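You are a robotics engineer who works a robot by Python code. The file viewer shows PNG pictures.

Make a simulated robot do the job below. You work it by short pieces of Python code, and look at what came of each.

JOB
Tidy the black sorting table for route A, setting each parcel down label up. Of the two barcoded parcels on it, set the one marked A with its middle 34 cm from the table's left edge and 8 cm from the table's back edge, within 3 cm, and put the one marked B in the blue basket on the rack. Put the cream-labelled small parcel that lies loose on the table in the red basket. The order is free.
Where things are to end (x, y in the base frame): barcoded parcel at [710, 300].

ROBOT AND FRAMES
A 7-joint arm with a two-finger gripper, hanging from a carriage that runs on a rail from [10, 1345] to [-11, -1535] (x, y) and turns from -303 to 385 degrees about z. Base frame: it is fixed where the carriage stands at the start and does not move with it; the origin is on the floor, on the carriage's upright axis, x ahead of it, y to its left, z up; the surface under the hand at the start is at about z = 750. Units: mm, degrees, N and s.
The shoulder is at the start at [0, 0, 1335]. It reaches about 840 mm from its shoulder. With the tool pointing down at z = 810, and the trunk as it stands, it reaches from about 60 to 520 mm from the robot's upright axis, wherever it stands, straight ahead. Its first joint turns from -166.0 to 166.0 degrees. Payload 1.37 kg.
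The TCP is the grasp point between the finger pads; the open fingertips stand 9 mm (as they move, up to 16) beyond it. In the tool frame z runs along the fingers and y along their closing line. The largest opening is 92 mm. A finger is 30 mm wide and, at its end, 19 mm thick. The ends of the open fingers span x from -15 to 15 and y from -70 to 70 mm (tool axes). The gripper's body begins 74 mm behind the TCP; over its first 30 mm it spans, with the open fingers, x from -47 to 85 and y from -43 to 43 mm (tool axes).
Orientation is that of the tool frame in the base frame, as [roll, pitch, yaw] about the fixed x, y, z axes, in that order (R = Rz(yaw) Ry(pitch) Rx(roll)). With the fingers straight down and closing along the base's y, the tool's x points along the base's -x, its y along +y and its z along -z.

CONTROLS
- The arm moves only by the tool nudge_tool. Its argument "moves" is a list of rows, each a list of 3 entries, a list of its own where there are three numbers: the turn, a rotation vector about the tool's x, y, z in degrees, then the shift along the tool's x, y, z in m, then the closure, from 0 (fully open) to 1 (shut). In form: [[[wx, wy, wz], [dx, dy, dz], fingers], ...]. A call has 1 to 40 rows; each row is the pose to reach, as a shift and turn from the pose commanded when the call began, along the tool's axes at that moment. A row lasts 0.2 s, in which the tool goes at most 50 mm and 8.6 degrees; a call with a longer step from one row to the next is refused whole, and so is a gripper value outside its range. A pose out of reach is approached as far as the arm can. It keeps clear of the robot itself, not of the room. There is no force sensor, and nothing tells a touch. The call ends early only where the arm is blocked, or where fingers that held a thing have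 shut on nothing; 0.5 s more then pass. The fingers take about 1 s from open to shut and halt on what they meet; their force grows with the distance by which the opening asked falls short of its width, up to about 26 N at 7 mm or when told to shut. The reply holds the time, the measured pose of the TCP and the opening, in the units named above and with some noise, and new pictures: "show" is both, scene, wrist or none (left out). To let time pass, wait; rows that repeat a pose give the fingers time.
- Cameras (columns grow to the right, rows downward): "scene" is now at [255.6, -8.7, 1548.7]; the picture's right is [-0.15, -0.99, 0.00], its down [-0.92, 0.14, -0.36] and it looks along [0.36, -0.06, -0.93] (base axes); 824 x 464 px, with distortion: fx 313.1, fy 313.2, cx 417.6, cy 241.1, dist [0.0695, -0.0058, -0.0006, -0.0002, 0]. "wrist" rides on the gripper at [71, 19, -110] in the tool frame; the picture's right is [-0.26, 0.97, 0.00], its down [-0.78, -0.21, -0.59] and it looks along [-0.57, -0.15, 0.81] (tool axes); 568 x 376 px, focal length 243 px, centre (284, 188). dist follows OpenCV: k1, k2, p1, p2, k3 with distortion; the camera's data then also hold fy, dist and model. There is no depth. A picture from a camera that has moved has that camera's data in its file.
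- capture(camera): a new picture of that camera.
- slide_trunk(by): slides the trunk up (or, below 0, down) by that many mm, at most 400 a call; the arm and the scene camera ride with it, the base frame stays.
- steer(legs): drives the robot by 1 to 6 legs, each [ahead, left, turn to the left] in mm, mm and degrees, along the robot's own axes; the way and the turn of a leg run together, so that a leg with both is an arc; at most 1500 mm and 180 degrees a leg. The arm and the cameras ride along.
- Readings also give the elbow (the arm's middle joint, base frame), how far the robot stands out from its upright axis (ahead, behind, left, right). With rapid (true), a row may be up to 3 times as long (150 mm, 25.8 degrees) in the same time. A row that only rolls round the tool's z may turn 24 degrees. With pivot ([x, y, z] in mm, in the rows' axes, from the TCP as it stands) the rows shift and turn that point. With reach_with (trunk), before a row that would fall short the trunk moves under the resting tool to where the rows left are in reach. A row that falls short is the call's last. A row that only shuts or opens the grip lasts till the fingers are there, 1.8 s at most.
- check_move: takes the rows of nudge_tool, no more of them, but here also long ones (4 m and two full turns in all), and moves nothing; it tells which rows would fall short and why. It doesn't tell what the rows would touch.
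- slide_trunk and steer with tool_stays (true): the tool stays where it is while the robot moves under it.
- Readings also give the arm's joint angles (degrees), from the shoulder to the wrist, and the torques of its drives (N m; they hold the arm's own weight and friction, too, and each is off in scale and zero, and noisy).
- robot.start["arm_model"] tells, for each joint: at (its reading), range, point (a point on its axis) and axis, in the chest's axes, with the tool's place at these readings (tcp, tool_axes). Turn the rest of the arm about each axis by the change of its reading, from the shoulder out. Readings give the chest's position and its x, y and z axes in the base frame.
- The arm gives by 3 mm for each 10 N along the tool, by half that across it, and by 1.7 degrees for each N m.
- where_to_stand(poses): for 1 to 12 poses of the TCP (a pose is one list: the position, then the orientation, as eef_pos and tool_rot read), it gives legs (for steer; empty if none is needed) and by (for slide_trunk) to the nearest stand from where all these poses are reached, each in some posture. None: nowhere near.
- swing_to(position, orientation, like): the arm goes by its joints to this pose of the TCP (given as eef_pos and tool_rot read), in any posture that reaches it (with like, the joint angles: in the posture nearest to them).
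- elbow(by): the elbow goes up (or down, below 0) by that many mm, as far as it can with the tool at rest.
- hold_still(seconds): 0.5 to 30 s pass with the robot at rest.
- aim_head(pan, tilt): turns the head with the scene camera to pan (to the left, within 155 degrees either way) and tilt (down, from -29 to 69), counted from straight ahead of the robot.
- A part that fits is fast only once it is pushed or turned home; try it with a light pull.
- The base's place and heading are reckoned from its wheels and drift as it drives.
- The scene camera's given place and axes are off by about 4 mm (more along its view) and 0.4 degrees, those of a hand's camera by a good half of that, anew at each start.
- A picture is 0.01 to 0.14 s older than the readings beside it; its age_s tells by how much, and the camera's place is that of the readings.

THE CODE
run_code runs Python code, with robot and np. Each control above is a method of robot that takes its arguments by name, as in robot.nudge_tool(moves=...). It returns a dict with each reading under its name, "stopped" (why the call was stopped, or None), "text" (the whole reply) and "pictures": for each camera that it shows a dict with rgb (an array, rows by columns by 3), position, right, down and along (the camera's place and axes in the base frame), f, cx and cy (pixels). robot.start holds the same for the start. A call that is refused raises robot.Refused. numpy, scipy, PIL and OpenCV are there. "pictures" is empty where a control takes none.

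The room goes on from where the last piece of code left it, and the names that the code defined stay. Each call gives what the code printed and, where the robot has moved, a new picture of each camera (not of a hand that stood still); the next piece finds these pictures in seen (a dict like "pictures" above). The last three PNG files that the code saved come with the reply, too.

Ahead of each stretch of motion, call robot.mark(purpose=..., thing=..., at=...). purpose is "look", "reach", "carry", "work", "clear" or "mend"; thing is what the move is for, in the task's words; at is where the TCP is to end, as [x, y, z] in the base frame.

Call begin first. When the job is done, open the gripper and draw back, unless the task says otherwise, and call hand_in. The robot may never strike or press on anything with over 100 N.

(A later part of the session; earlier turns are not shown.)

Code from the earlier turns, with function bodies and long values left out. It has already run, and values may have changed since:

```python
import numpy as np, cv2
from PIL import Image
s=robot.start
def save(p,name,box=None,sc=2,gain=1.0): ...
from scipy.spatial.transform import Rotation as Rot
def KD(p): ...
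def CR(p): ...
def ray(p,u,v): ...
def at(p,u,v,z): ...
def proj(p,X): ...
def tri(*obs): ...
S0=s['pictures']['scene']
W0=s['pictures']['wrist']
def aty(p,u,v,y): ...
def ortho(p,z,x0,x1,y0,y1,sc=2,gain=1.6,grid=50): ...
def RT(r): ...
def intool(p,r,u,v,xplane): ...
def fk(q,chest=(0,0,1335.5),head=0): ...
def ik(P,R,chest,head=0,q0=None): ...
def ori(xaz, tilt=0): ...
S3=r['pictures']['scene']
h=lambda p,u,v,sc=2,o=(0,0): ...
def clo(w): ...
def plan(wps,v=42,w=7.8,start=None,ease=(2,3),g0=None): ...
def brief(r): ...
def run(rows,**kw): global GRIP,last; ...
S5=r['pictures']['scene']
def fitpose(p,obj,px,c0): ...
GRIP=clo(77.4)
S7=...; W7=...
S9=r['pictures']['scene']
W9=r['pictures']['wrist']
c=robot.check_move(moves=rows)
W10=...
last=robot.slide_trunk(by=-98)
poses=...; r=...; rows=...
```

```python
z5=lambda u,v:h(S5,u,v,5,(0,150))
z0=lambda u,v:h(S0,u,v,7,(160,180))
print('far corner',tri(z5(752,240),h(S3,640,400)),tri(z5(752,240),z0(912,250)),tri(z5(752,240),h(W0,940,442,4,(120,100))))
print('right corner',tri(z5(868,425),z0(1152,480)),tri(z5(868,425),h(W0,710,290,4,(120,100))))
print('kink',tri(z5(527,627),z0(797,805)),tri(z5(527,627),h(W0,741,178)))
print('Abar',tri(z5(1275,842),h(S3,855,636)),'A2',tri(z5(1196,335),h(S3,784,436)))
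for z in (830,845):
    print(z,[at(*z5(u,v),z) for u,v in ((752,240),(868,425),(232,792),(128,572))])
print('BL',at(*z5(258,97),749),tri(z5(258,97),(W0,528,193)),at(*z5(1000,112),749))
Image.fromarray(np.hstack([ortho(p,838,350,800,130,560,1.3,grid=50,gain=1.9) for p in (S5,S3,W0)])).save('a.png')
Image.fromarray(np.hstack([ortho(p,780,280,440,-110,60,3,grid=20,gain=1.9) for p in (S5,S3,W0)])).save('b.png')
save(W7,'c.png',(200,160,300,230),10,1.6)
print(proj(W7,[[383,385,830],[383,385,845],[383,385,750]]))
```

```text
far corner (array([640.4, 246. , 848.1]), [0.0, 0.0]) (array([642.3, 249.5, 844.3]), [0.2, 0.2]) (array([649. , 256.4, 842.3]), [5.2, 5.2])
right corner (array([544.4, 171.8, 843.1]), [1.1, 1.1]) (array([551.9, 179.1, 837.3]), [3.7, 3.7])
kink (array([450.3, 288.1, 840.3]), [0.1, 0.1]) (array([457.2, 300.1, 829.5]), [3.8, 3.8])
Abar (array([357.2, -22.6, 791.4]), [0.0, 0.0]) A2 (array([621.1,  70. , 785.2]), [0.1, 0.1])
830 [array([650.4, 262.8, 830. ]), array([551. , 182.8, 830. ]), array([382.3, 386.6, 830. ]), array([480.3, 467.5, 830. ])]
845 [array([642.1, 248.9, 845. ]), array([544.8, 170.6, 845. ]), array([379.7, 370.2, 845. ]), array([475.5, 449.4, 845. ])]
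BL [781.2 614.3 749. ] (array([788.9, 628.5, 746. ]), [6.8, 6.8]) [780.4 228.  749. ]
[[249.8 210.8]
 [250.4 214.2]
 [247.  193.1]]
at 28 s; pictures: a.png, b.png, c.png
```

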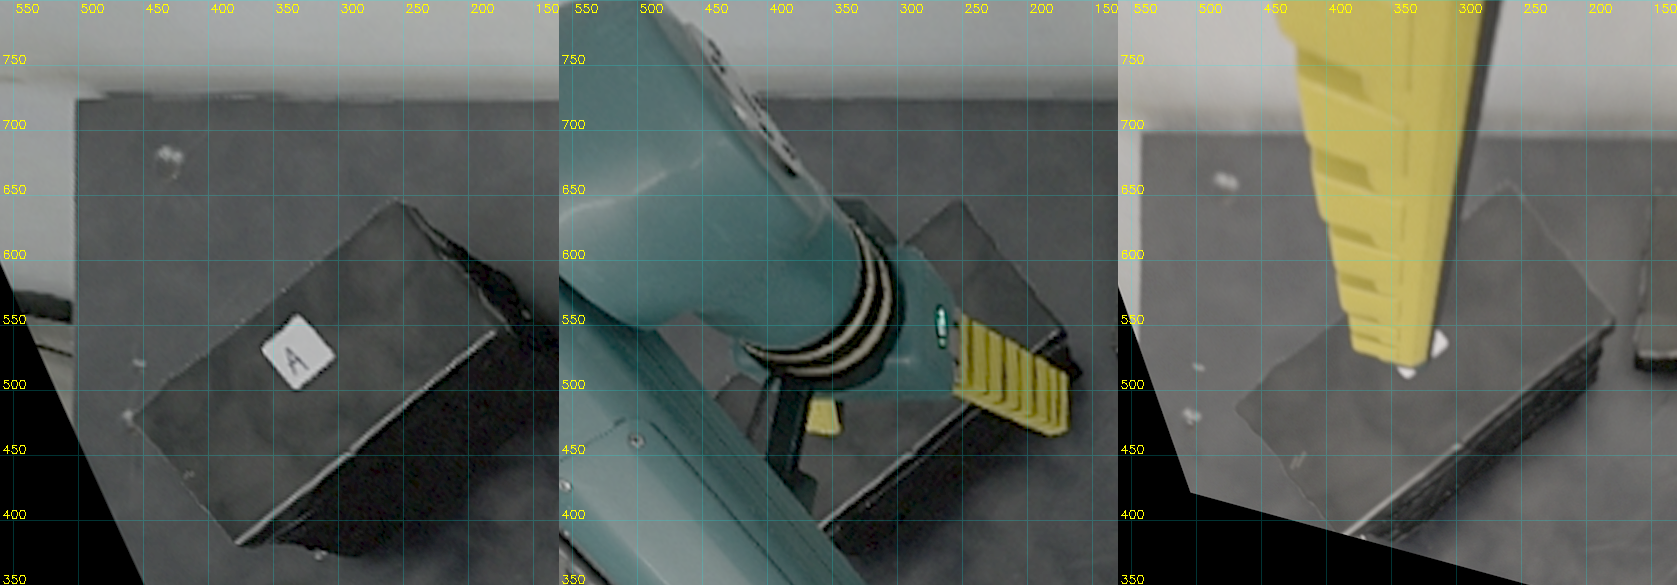

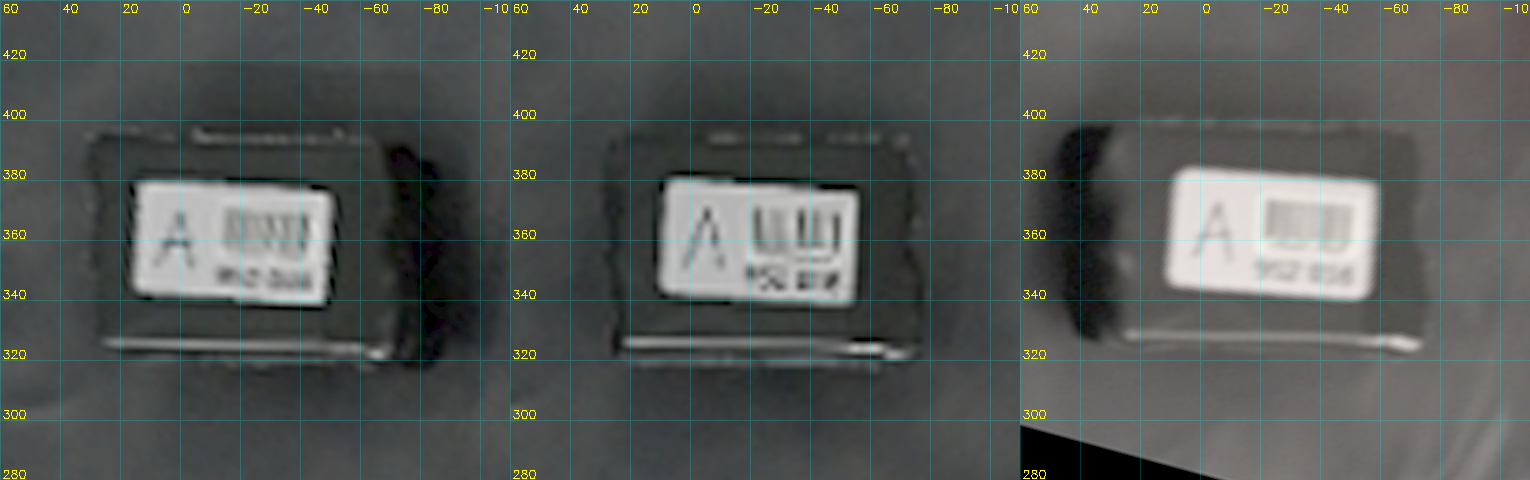

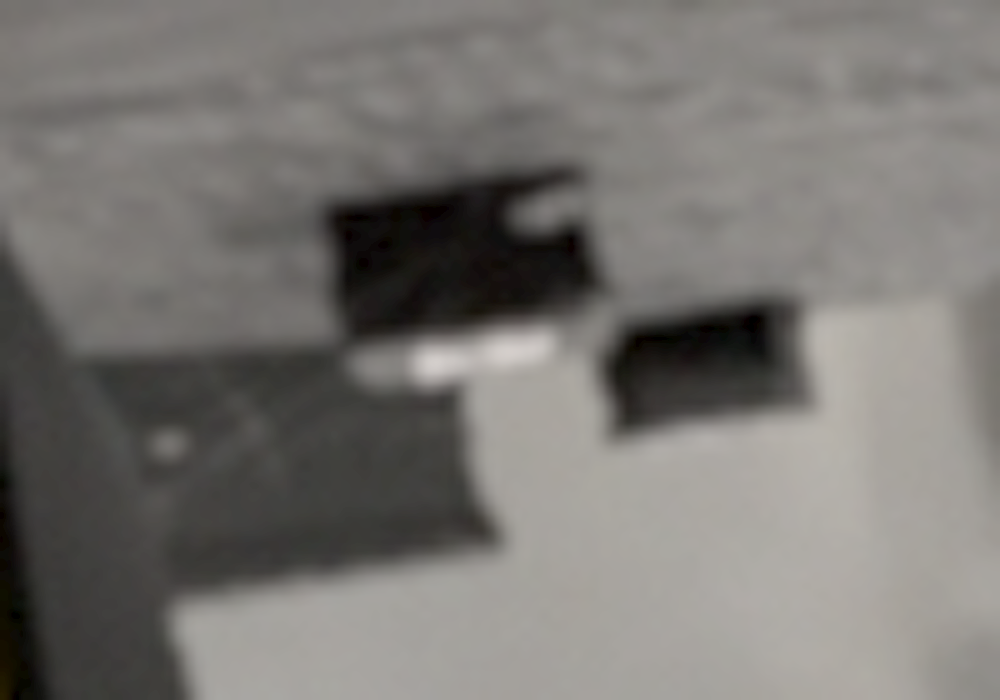

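```python
def boxpts(x,y,z,n=5):
    return np.array([[a,b,c] for a in np.linspace(*x,n) for b in np.linspace(*y,n) for c in np.linspace(*z,n)])
fing=np.array([[x,sg*(70+(z-3)*27/77),z] for x in(-15,15) for sg in(-1,1) for z in np.linspace(-74,5,8)])
HAND=np.vstack([fing,boxpts((-47,47),(-43,43),(-104,-74)),boxpts((-32,32),(-58,58),(-140,-104)),boxpts((-50,50),(-30,30),(-270,-104),8),boxpts((50,100),(-5,43),(-135,-95))])
def sdbox(P,c,yaw,hs):
    q=np.abs(Rot.from_euler('z',-yaw,degrees=True).apply(P-c))-hs
    return np.linalg.norm(np.maximum(q,0),axis=1)+np.minimum(q.max(1),0)
BIG=(np.array([514.5,316,796]),38.9,np.array([66,134,48]))
for off in (0,10):
  for a in (-10,-20,-30,-40):
    for t in range(20,50):
        R=ori(a,t);P=np.array([711,305,775.])-off*np.array([np.cos(np.radians(a)),np.sin(np.radians(a)),0]);J=P-223*R[:,2]
        if J[0]<600: break
    ch=(2,J[1],975);q,e=ik(P,R,ch,q0=[-5,75,10,15,-20,-60,-140]);pts=fk(q,ch)[2]
    print(off,a,t,J,'clear',round(sdbox(HAND@R.T+P,*BIG).min()),round(sdbox(fing@R.T+P,*BIG).min()),'xmax',round((HAND@R.T+P)[:,0].max()),q,round(e,1),pts[2:5,2])
```

```text
0 -10 31 [597.9 324.9 966.1] clear -10 14 xmax 748 [  -5.7   67.4   19.3   13.3   -8.5  -70.2 -163.5] 0.0 [915.1 941.3 922.9]
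0 -20 32 [600.  345.4 964.1] clear -6 15 xmax 750 [  -5.6   69.3   16.4   12.5  -14.2  -69.3 -152.8] 0.0 [919.8 943.1 921.5]
0 -30 36 [597.5 370.5 955.4] clear -4 13 xmax 759 [  -5.4   66.9   15.5   15.4  -21.4  -68.7 -142. ] 0.0 [913.9 928.3 906.3]
0 -40 41 [598.9 399.  943.3] clear 4 10 xmax 768 [  -5.    68.    10.8   16.6  -30.3  -67.  -130.1] 0.0 [916.5 920.7 894.5]
10 -10 28 [598.1 324.9 971.9] clear -12 9 xmax 745 [  -5.8   68.2   20.1   11.8   -7.7  -73.1 -163.8] 0.0 [917.  947.5 929.3]
10 -20 30 [596.8 346.6 968.1] clear -8 10 xmax 740 [  -5.7   67.1   19.5   13.2  -13.1  -72.7 -153.4] 0.0 [914.2 939.9 921.1]
10 -30 32 [600.  369.1 964.1] clear 2 8 xmax 751 [  -5.5   69.6   15.2   12.8  -18.9  -71.5 -142.7] 0.0 [920.6 941.3 918.8]
10 -40 38 [598.2 399.7 950.7] clear 3 7 xmax 760 [  -5.1   67.6   12.9   16.2  -27.7  -70.1 -131.5] 0.0 [915.5 924.3 900.1]
at 28 s; pictures: none, as the robot has not moved
```

```python
HAND=np.vstack([fing,boxpts((-47,-25),(-18,18),(-125,-74)),boxpts((-28,28),(-43,43),(-104,-74)),boxpts((-30,30),(-55,55),(-140,-104)),boxpts((-48,48),(-25,25),(-270,-140),8),boxpts((50,100),(-5,43),(-135,-95))])
for off in (0,8):
  for a in (-15,-25,-30,-35):
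    for t in range(20,50):
        R=ori(a,t);P=np.array([713,308,776.])-off*np.array([np.cos(np.radians(a)),np.sin(np.radians(a)),0]);J=P-223*R[:,2]
        if J[0]<602: break
    ch=(2,J[1],1000);q,e=ik(P,R,ch,q0=[-5,75,10,15,-20,-60,-140]);pts=fk(q,ch)[2]
    print(off,a,t,J,'clear',round(sdbox(HAND@R.T+P,*BIG).min()),round(sdbox(fing@R.T+P,*BIG).min()),'xmax',round((HAND@R.T+P)[:,0].max()),q,round(e,1),pts[2:5,2])
for cz in (1235,1100,1000):
  for P in ([360,-18,776],[360,10,850],[420,100,920]):
    q,e=ik(np.array(P),ori(-90,34),(2,370,cz),q0=[30,20,40,30,-20,-70,-120]);print(cz,P,q,round(e,1))
print(robot.where_to_stand(poses=[[706,312,776]+list(Rot.from_matrix(ori(-30,t)).as_euler('xyz',degrees=True)) for t in (34,)])['text'])
# overlay the hand model
def overlay(p,r,box,sc):
    im=p['rgb'][box[1]:box[3],box[0]:box[2]];im=cv2.resize(im,None,fx=sc,fy=sc,interpolation=cv2.INTER_CUBIC);im=(255*(im/255.)**(1/1.6)).astype('u1')
    for u in (proj(p,HAND@RT(r).T+r['eef_pos'])-box[:2]+.5)*sc: cv2.circle(im,tuple(map(int,u)),1,(255,255,255),-1)
    return im
Image.fromarray(overlay(S0,s,(110,160,350,345),5)).save('a.png')
```

```text
0 -15 32 [598.9 338.6 965.1] clear 4 18 xmax 748 [  -5.7   66.6   16.7   13.2  -11.8  -66.6 -157.5] 0.0 [938.1 954.8 930.5]
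0 -25 34 [600.  360.7 960.9] clear 1 18 xmax 757 [  -5.5   67.7   13.7   13.5  -18.1  -65.8 -146.3] 0.0 [941.  952.4 925.4]
0 -30 36 [599.5 373.5 956.4] clear 1 17 xmax 761 [  -5.4   67.4   12.4   14.5  -22.   -65.4 -140.6] 0.0 [940.  946.9 919. ]
0 -35 38 [600.5 386.7 951.7] clear 5 15 xmax 766 [  -5.2   68.5    9.7   14.8  -26.1  -64.6 -134.5] 0.0 [942.8 945.3 915. ]
8 -15 29 [600.8 338.1 971. ] clear 3 15 xmax 747 [  -5.7   68.8   16.1   11.1  -10.6  -68.9 -157.9] 0.0 [943.6 964.7 939.5]
8 -25 31 [601.7 359.9 967.1] clear 6 14 xmax 750 [  -5.5   69.6   13.4   11.7  -16.4  -68.1 -146.9] 0.0 [945.6 961.5 934.1]
8 -30 33 [600.9 372.7 963. ] clear 3 12 xmax 755 [  -5.4   68.8   12.7   12.9  -19.9  -67.8 -141.4] 0.0 [943.6 955.2 927.3]
8 -35 35 [601.7 386.  958.7] clear 5 11 xmax 759 [  -5.3   69.6   10.3   13.4  -23.7  -67.  -135.5] 0.0 [945.7 952.8 923.1]
1235 [360, -18, 776] [  29.7    5.7   40.5   37.2  -31.5  -68.3 -111.8] 0.0
1235 [360, 10, 850] [  26.3   -2.    51.2   47.8  -30.4  -81.6 -116. ] 0.0
1235 [420, 100, 920] [  12.6    2.8   55.5   47.4  -33.3  -96.2 -109.2] 0.0
1100 [360, -18, 776] [  29.5    2.7   55.3   46.8  -29.2  -86.9 -122.6] 0.0
1100 [360, 10, 850] [  26.3    2.3   62.4   51.6  -30.4  -98.4 -125.8] 0.0
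1100 [420, 100, 920] [  12.8   12.9   64.3   45.4  -35.5 -110.1 -119.1] 0.0
1000 [360, -18, 776] [  29.5    8.5   62.6   47.   -29.5  -98.4 -129.1] 0.0
1000 [360, 10, 850] [  26.4   12.7   68.3   47.   -31.8 -108.3 -132. ] 0.0
1000 [420, 100, 920] [  12.9   25.3   74.9   28.6  -37.  -115.  -123.1] 0.0
legs: None
by: None
at 28 s; pictures: scene, wrist, a.png
```

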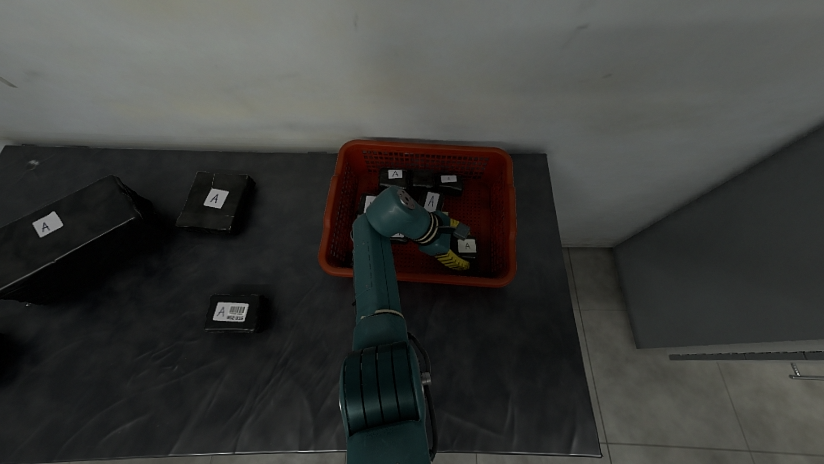

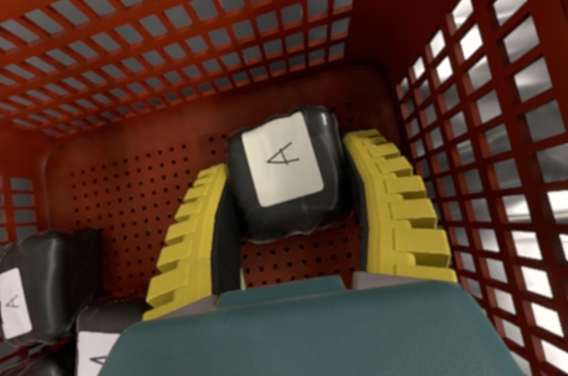

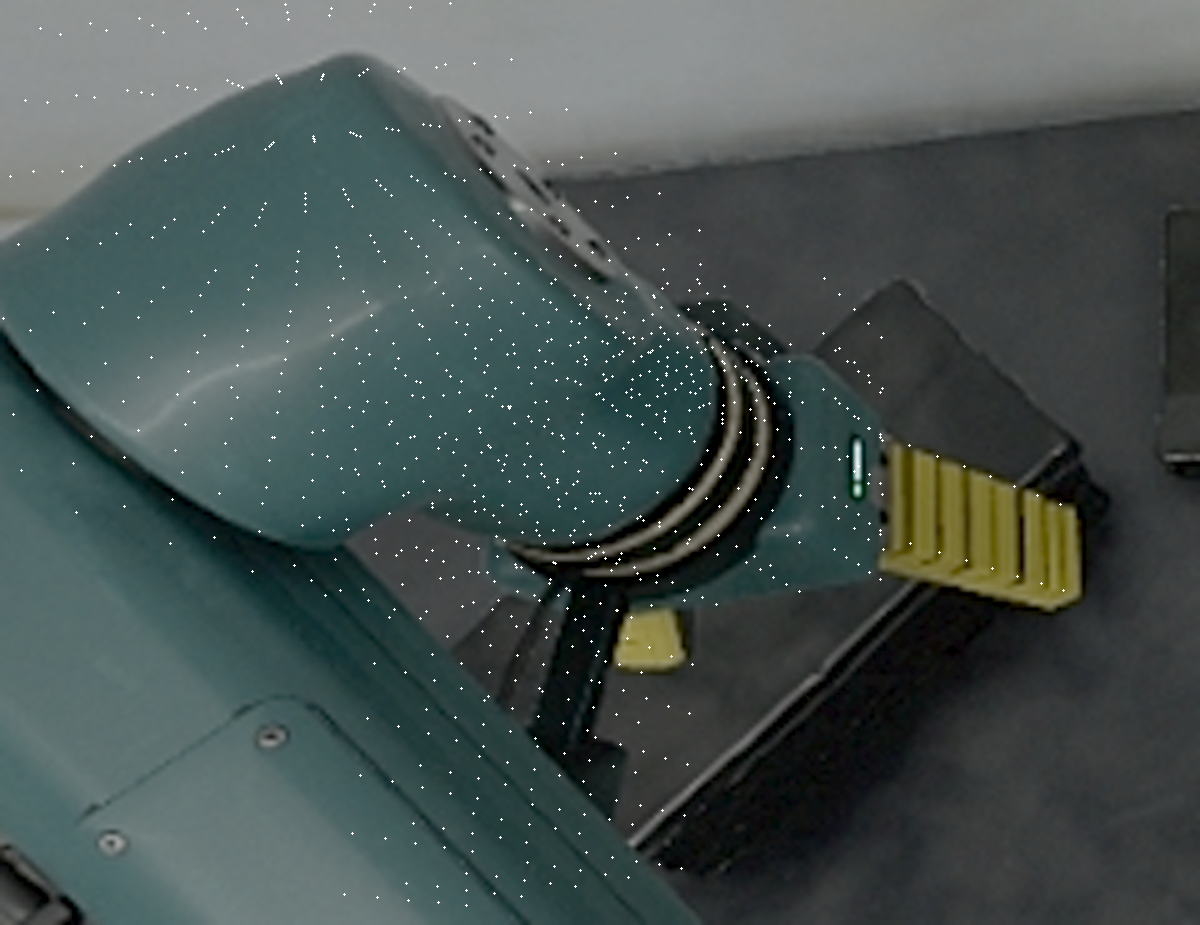

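```python
def pose(P,R): return [float(v) for v in P]+[float(v) for v in Rot.from_matrix(R).as_euler('xyz',degrees=True)]
def cyl(rad,z,n=8): return np.array([[rad*np.cos(a),rad*np.sin(a),c] for a in np.linspace(0,2*np.pi,24) for c in np.linspace(*z,n)])
HAND=np.vstack([fing,boxpts((-47,-20),(-17,17),(-112,-74)),boxpts((-23,23),(-44,44),(-125,-74)),cyl(35,(-260,-125),14),boxpts((55,90),(0,38),(-130,-95))])
for a in (-15,-30,-40):
  for t in (32,36,40,44,48,52):
    R=ori(a,t);P=np.array([706,312,776.])
    print(a,t,(P-223*R[:,2]),round(sdbox(HAND@R.T+P,*BIG).min()),robot.where_to_stand(poses=[pose(P,R)])['text'].replace('\n',' '))
Image.fromarray(overlay(S7,dict(eef_pos=[309.3,-576.9,838.0],tool_rot=[-177.5,49.4,-73.4]),(470,250,660,400),6)).save('a.png')
Image.fromarray(overlay(seen['scene'],last,(340,160,500,290),7)).save('b.png')
```

```text
-15 32 [591.9 342.6 965.1] 5 legs: None by: None
-15 36 [579.4 345.9 956.4] 0 legs: [[2.7, 671.3, 0.0]] by: -200.0
-15 40 [567.5 349.1 946.8] -3 legs: [[2.7, 671.3, 0.0]] by: -200.0
-15 44 [556.4 352.1 936.4] -6 legs: [[2.7, 671.3, 0.0]] by: -200.0
-15 48 [545.9 354.9 925.2] -10 legs: [[2.7, 671.3, 0.0]] by: -200.0
-15 52 [536.3 357.5 913.3] -15 legs: [[2.7, 671.3, 0.0]] by: -200.0
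-30 32 [603.7 371.1 965.1] 12 legs: None by: None
-30 36 [592.5 377.5 956.4] 12 legs: None by: None
-30 40 [581.9 383.7 946.8] 8 legs: [[3.0, 746.3, 0.0]] by: -200.0
-30 44 [571.8 389.5 936.4] 5 legs: [[3.0, 746.3, 0.0]] by: -200.0
-30 48 [562.5 394.9 925.2] 0 legs: [[3.0, 746.3, 0.0]] by: -200.0
-30 52 [553.8 399.9 913.3] -1 legs: [[3.0, 746.3, 0.0]] by: -200.0
-40 32 [615.5 388.  965.1] 9 legs: None by: None
-40 36 [605.6 396.3 956.4] 9 legs: None by: None
-40 40 [596.2 404.1 946.8] 10 legs: None by: None
-40 44 [587.3 411.6 936.4] 10 legs: None by: None
-40 48 [579.1 418.5 925.2] 10 legs: [[3.3, 821.3, 0.0]] by: -200.0
-40 52 [571.4 425.  913.3] 10 legs: [[3.0, 751.4, 0.0]] by: -200.0
at 28 s; pictures: scene, wrist, a.png, b.png
```

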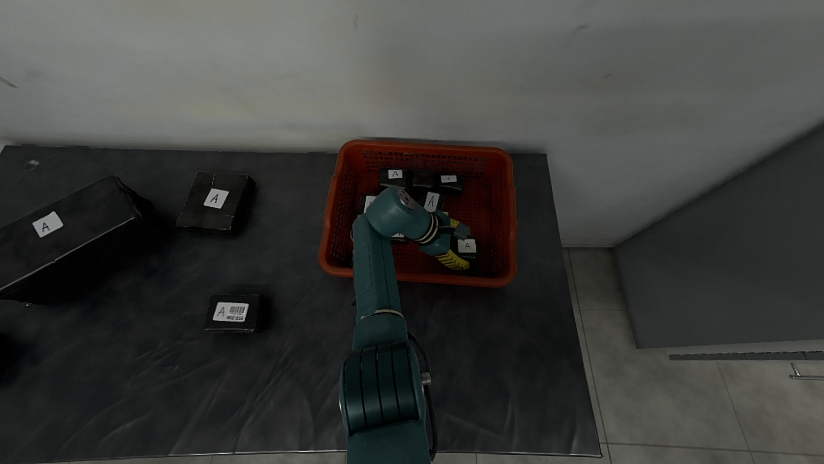

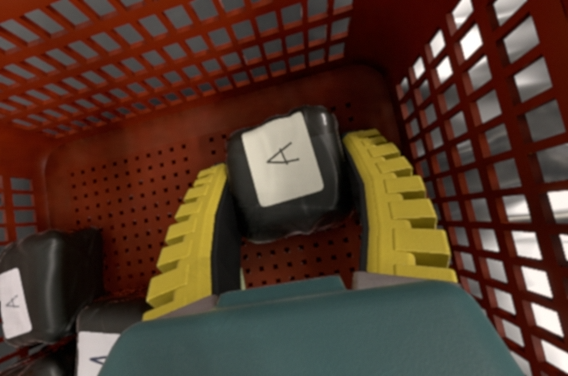

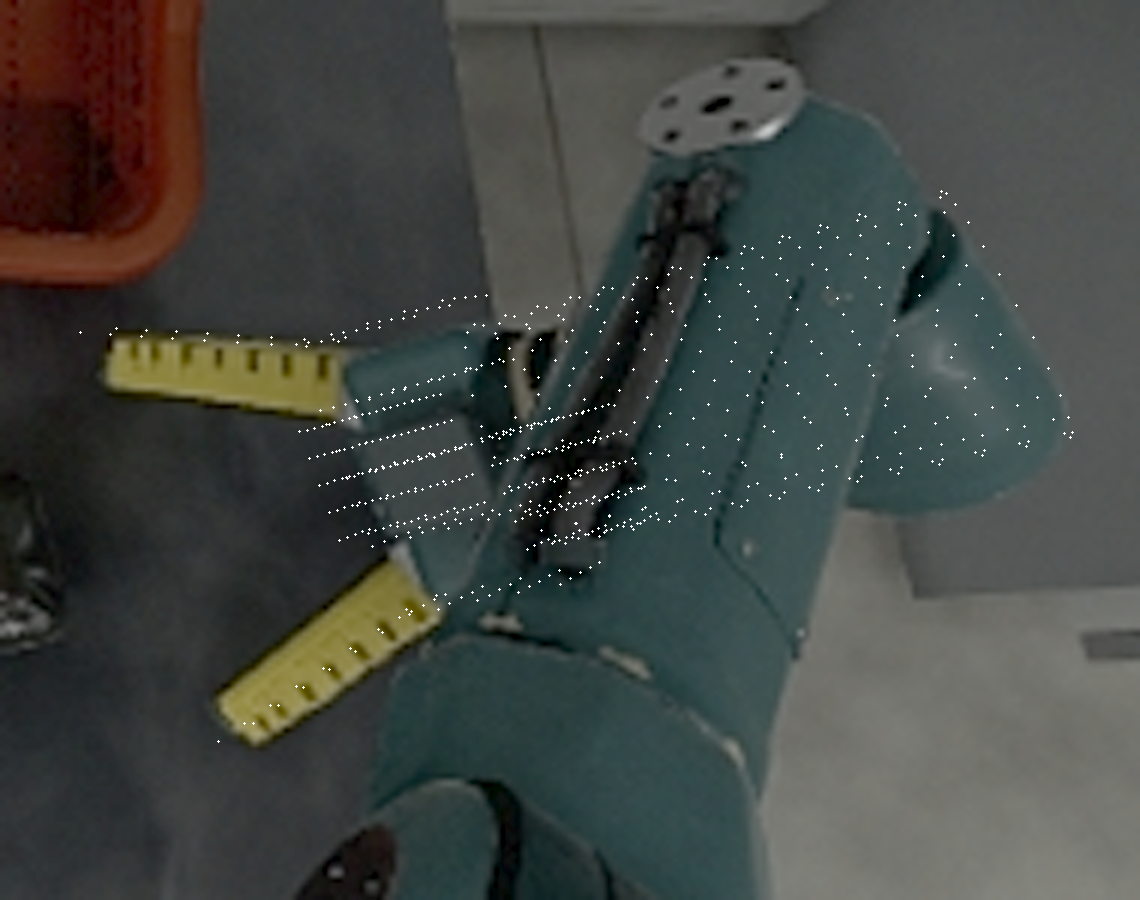

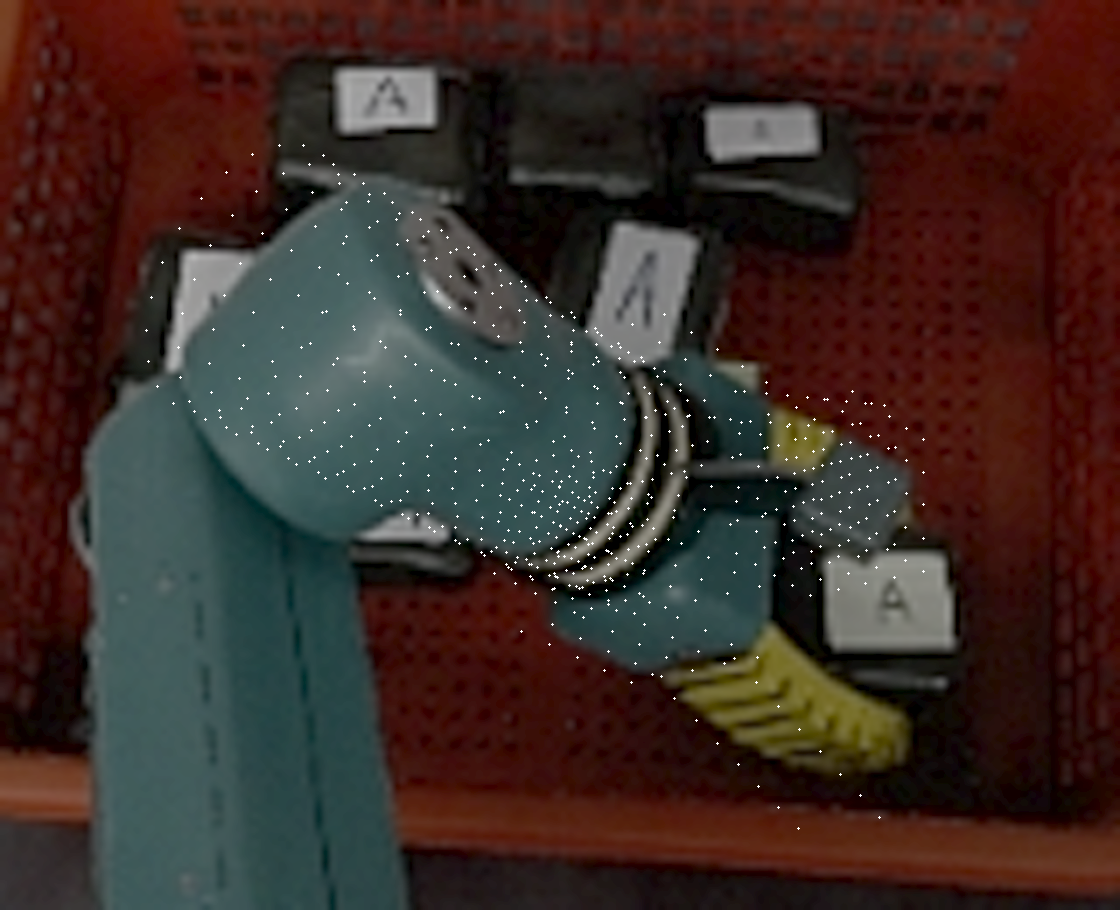

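```python
def onerow(P,R,g=None):
    R0=RT(last);return [list(map(float,Rot.from_matrix(R0.T@R).as_rotvec(degrees=True))),list(map(float,R0.T@(np.array(P)-last['eef_pos'])/1000)),GRIP if g is None else g]
d=np.array(last['chest position'])-[2,380,1020]
for t in (33,35,37):
    print(t,robot.check_move(moves=[onerow(np.array([600,320,900])+d,ori(-50,t)),onerow(np.array([706,312,890])+d,ori(-32,t)),onerow(np.array([708,312,776])+d,ori(-32,t))])['text'])
g=clo(86)
rows,poses=plan([([501,-478,830],ori(-94,40),g),([480,-470,900],ori(-92,38),0),([385,-468,915],ori(-90,36),0)],v=38,g0=g)
rows=[[[0,0,0],[0,0,0],g]]+rows
c=robot.check_move(moves=rows);print(len(rows),c['text'])
for p,R in poses: print(p,end=' ')
if 'every row' in c['text']:
    robot.mark(purpose="clear",thing="cream-labelled small parcel",at=[385,-468,915])
    r=run(rows,show='both')
    save(r['pictures']['scene'],'b.png',(300,100,580,360),4,1.6)
```

```text
33 every row is in reach
35 every row is in reach
37 every row is in reach
10 every row is in reach
[ 501.1 -490.5  791.8] [ 501.1 -482.3  813.2] [ 499.6 -475.5  846.8] [ 491.6 -471.9  880.1] [ 470.1 -469.4  904.6] [ 436.5 -468.4  911.9] [ 410.8 -468.1  914.3] [ 393.6 -468.   914.9] [ 385. -468.  915.] {'stopped': None, 't': 31.2, 'eef_pos': [384.5, -467.3, 911.4], 'tool_rot': [-179.5, -36.2, -90.0], 'opening': 91.9, 'joint angles': [-16.6, -10.9, 58.8, 58.7, -38.0, -112.4, -86.9], 'joint torques': [1.27, 9.97, 12.95, 6.47, -1.63, -0.09, 0.01], 'elbow': [103.9, -366.6, 1008.5], 'chest position': [-3.2, -401.2, 1237.3]}
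at 31 s; pictures: scene, wrist, b.png
```

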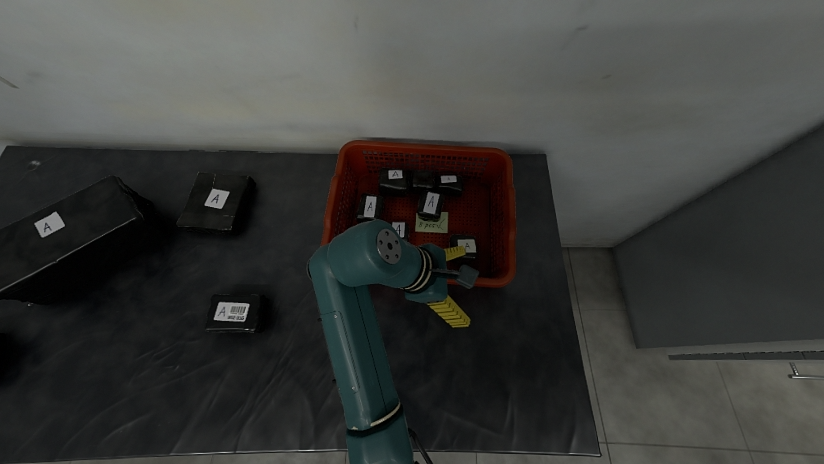

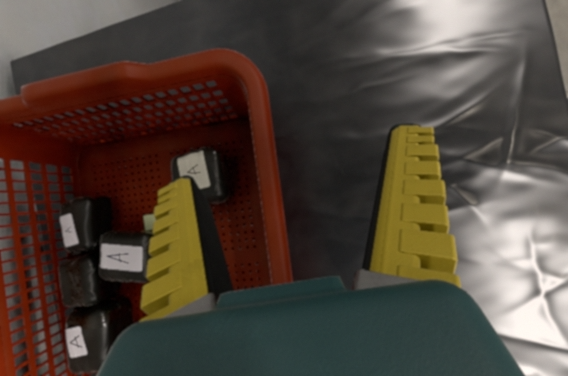

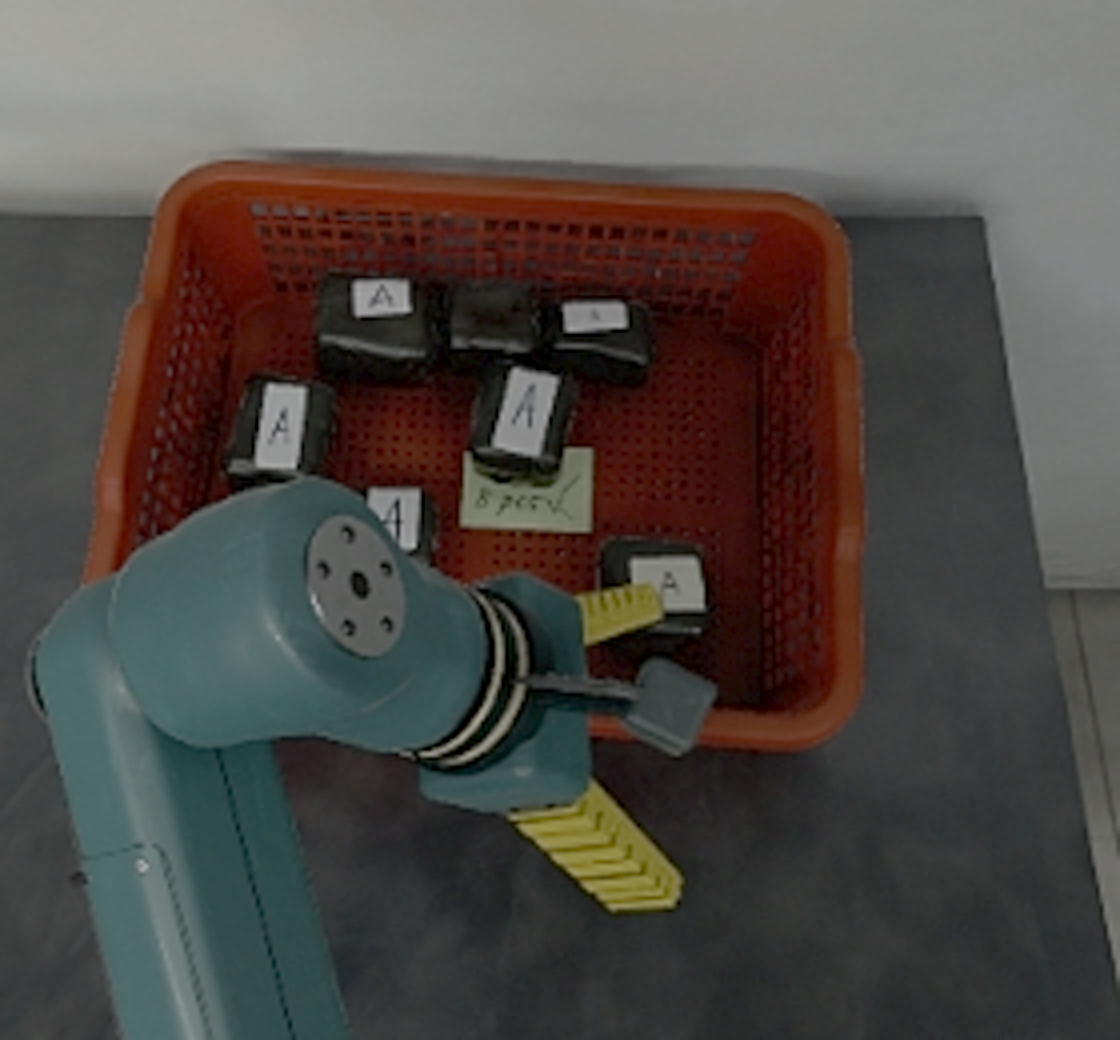

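```python
robot.mark(purpose="reach",thing="barcoded parcel marked A",at=[360,-18,776])
last=r=robot.steer(legs=[[0,520,0]]);brief(r)
S12=r['pictures']['scene'];W12=robot.capture(camera='wrist')['pictures']['wrist']
Image.fromarray(np.hstack([ortho(p,789,280,440,-110,60,3,grid=20,gain=1.9) for p in (S3,S12,W12)])).save('b.png')
```

```text
{'stopped': None, 't': 34.5, 'eef_pos': [389.2, 51.2, 910.6], 'tool_rot': [-179.6, -36.2, -90.0], 'opening': 91.9, 'joint angles': [-16.5, -10.8, 58.8, 58.5, -38.0, -112.5, -86.9], 'joint torques': [0.76, 9.89, 13.05, 6.58, -1.61, -0.04, 0.02], 'elbow': [107.0, 149.3, 1005.4], 'chest position': [1.1, 118.1, 1237.4]}
at 34 s; pictures: scene, wrist, b.png
```

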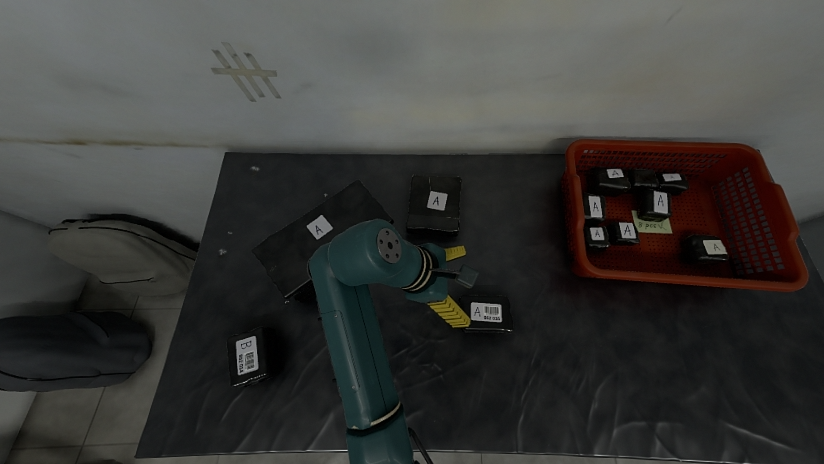

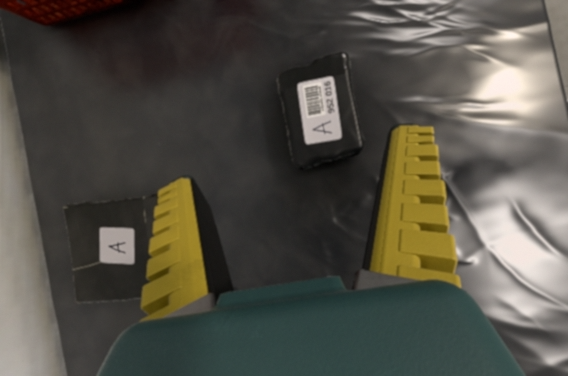

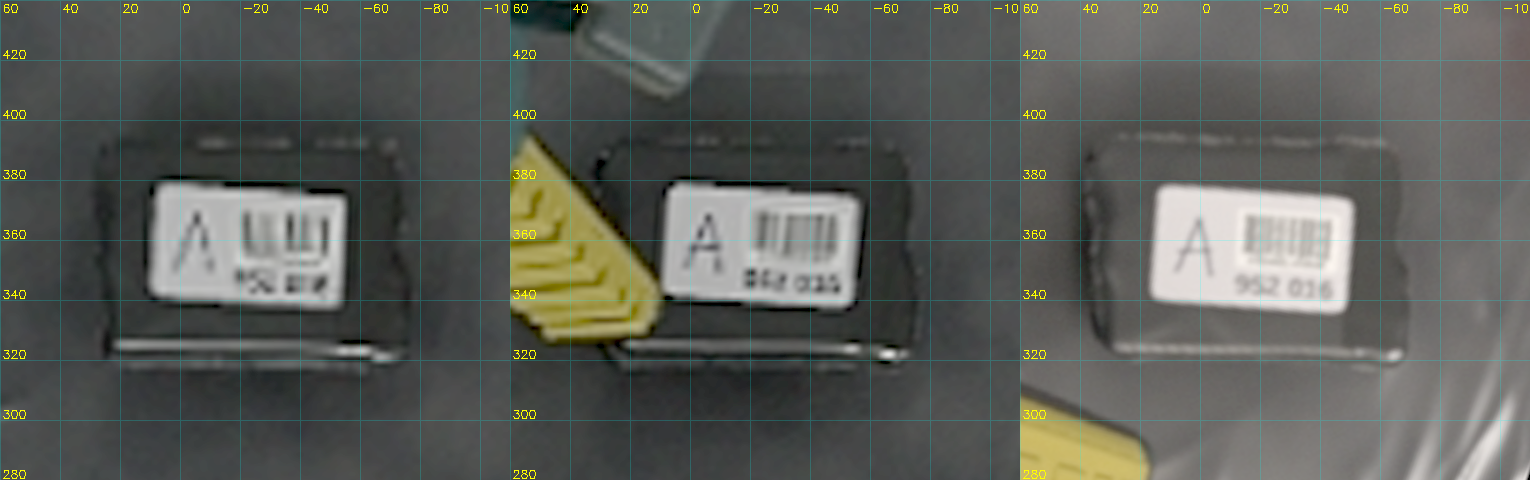

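```python
RA=ori(-91,35)
GA=np.array([358.5,-14,779.])
rows,poses=plan([(GA-48*RA[:,2],RA,0)],v=30)
c=robot.check_move(moves=rows);print(len(rows),c['text'])
r=run(rows,show='both');S13=r['pictures']['scene'];W13=r['pictures']['wrist']
Image.fromarray(np.hstack([ortho(p,788,280,440,-110,60,4,grid=20,gain=1.9) for p in (S13,W13)])).save('b.png')
save(W13,'a.png',(130,50,470,300),4,1.5)
```

```text
6 every row is in reach
{'stopped': None, 't': 36.1, 'eef_pos': [358.8, 15.5, 817.9], 'tool_rot': [-179.9, -35.2, -91.1], 'opening': 91.9, 'joint angles': [-11.7, -18.6, 52.6, 60.2, -34.9, -100.5, -82.0], 'joint torques': [0.91, 7.37, 12.34, 6.85, -1.67, -0.01, 0.07], 'elbow': [65.9, 131.4, 982.3], 'chest position': [1.1, 118.5, 1237.4]}
at 36 s; pictures: scene, wrist, b.png, a.png
```

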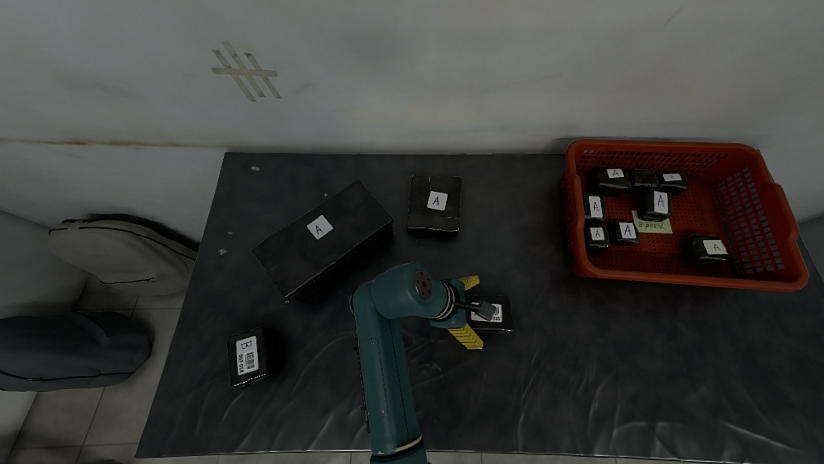

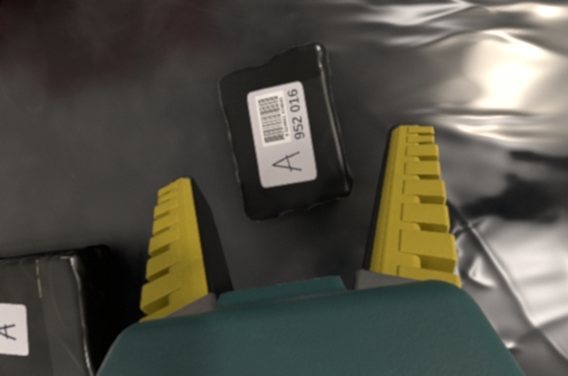

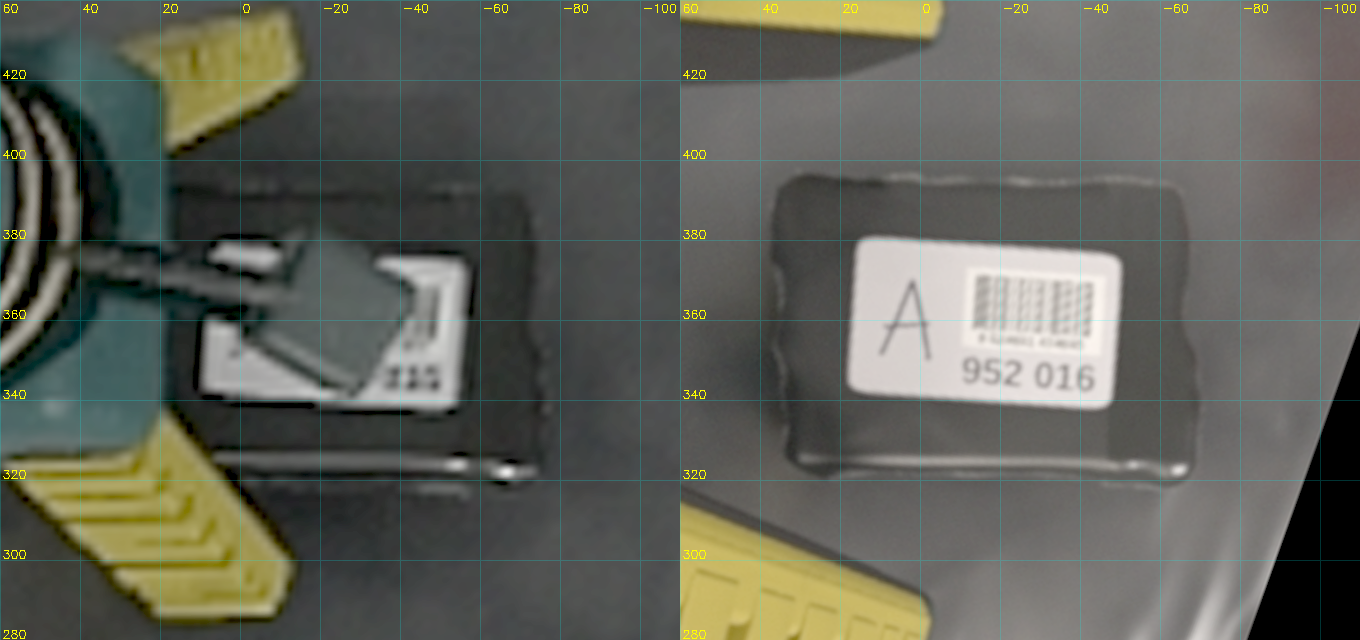

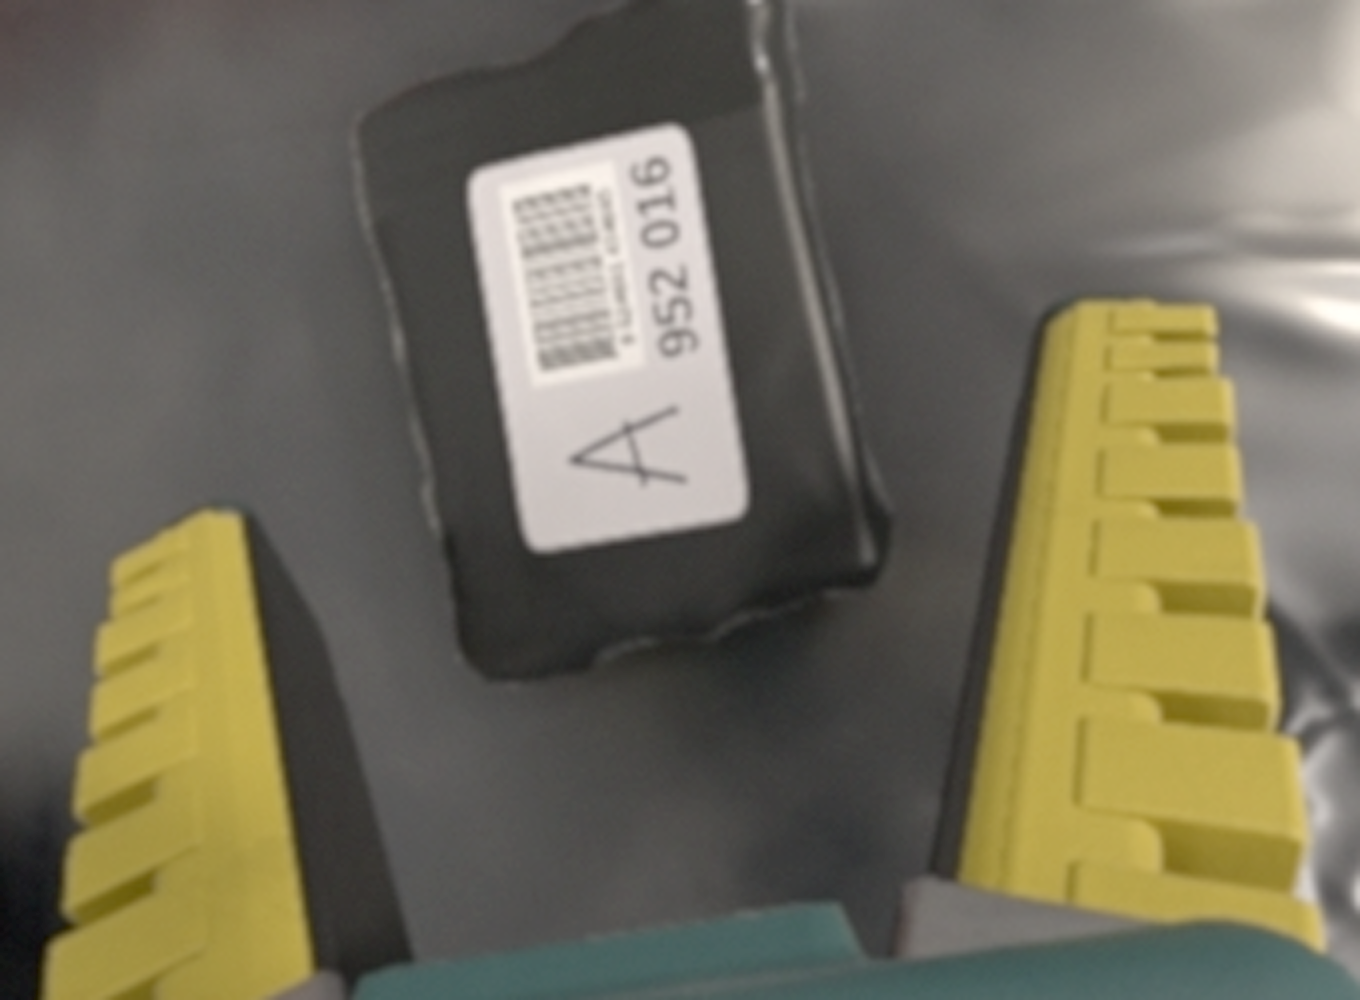

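```python
print(tri(h(W13,570,459,4,(130,50)),(W12,313.5,129)))
GA=np.array([359.7,-12.5,779.])
rows,poses=plan([(GA,RA,0)],v=15,ease=(1,2))
r=run(rows,show='wrist');W14=r['pictures']['wrist']
if not r['stopped'] and np.linalg.norm(r['eef_pos']-GA)<3.5:
    r=run([[[0,0,0],[0,0,0],1.0]],show='both');W15=r['pictures']['wrist'];RgA=r
    Image.fromarray(np.hstack([ortho(p,788,280,440,-110,60,4,grid=20,gain=1.9) for p in (W14,W15)])).save('b.png')
    save(W15,'a.png',(130,50,470,300),4,1.5)
```

```text
(array([366.5,   3.8, 805.1]), [0.2, 0.2])
{'stopped': None, 't': 37.4, 'eef_pos': [360.1, -15.5, 779.7], 'tool_rot': [180.0, -34.7, -91.1], 'opening': 91.9, 'joint angles': [-7.0, -16.8, 48.4, 56.5, -34.4, -92.8, -82.4], 'joint torques': [0.69, 7.79, 12.25, 7.14, -1.76, -0.02, 0.03], 'elbow': [69.0, 127.5, 973.4], 'chest position': [1.0, 118.4, 1237.4]}
{'stopped': None, 't': 38.6, 'eef_pos': [360.0, -15.5, 779.5], 'tool_rot': [-179.9, -34.8, -91.2], 'opening': 78.4, 'joint angles': [-7.1, -17.0, 48.3, 56.5, -34.5, -92.7, -82.2], 'joint torques': [0.8, 8.16, 12.13, 7.07, -1.75, -0.13, 0.0], 'elbow': [64.0, 129.6, 971.2], 'chest position': [1.0, 118.5, 1237.4]}
at 39 s; pictures: scene, wrist, b.png, a.png
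```

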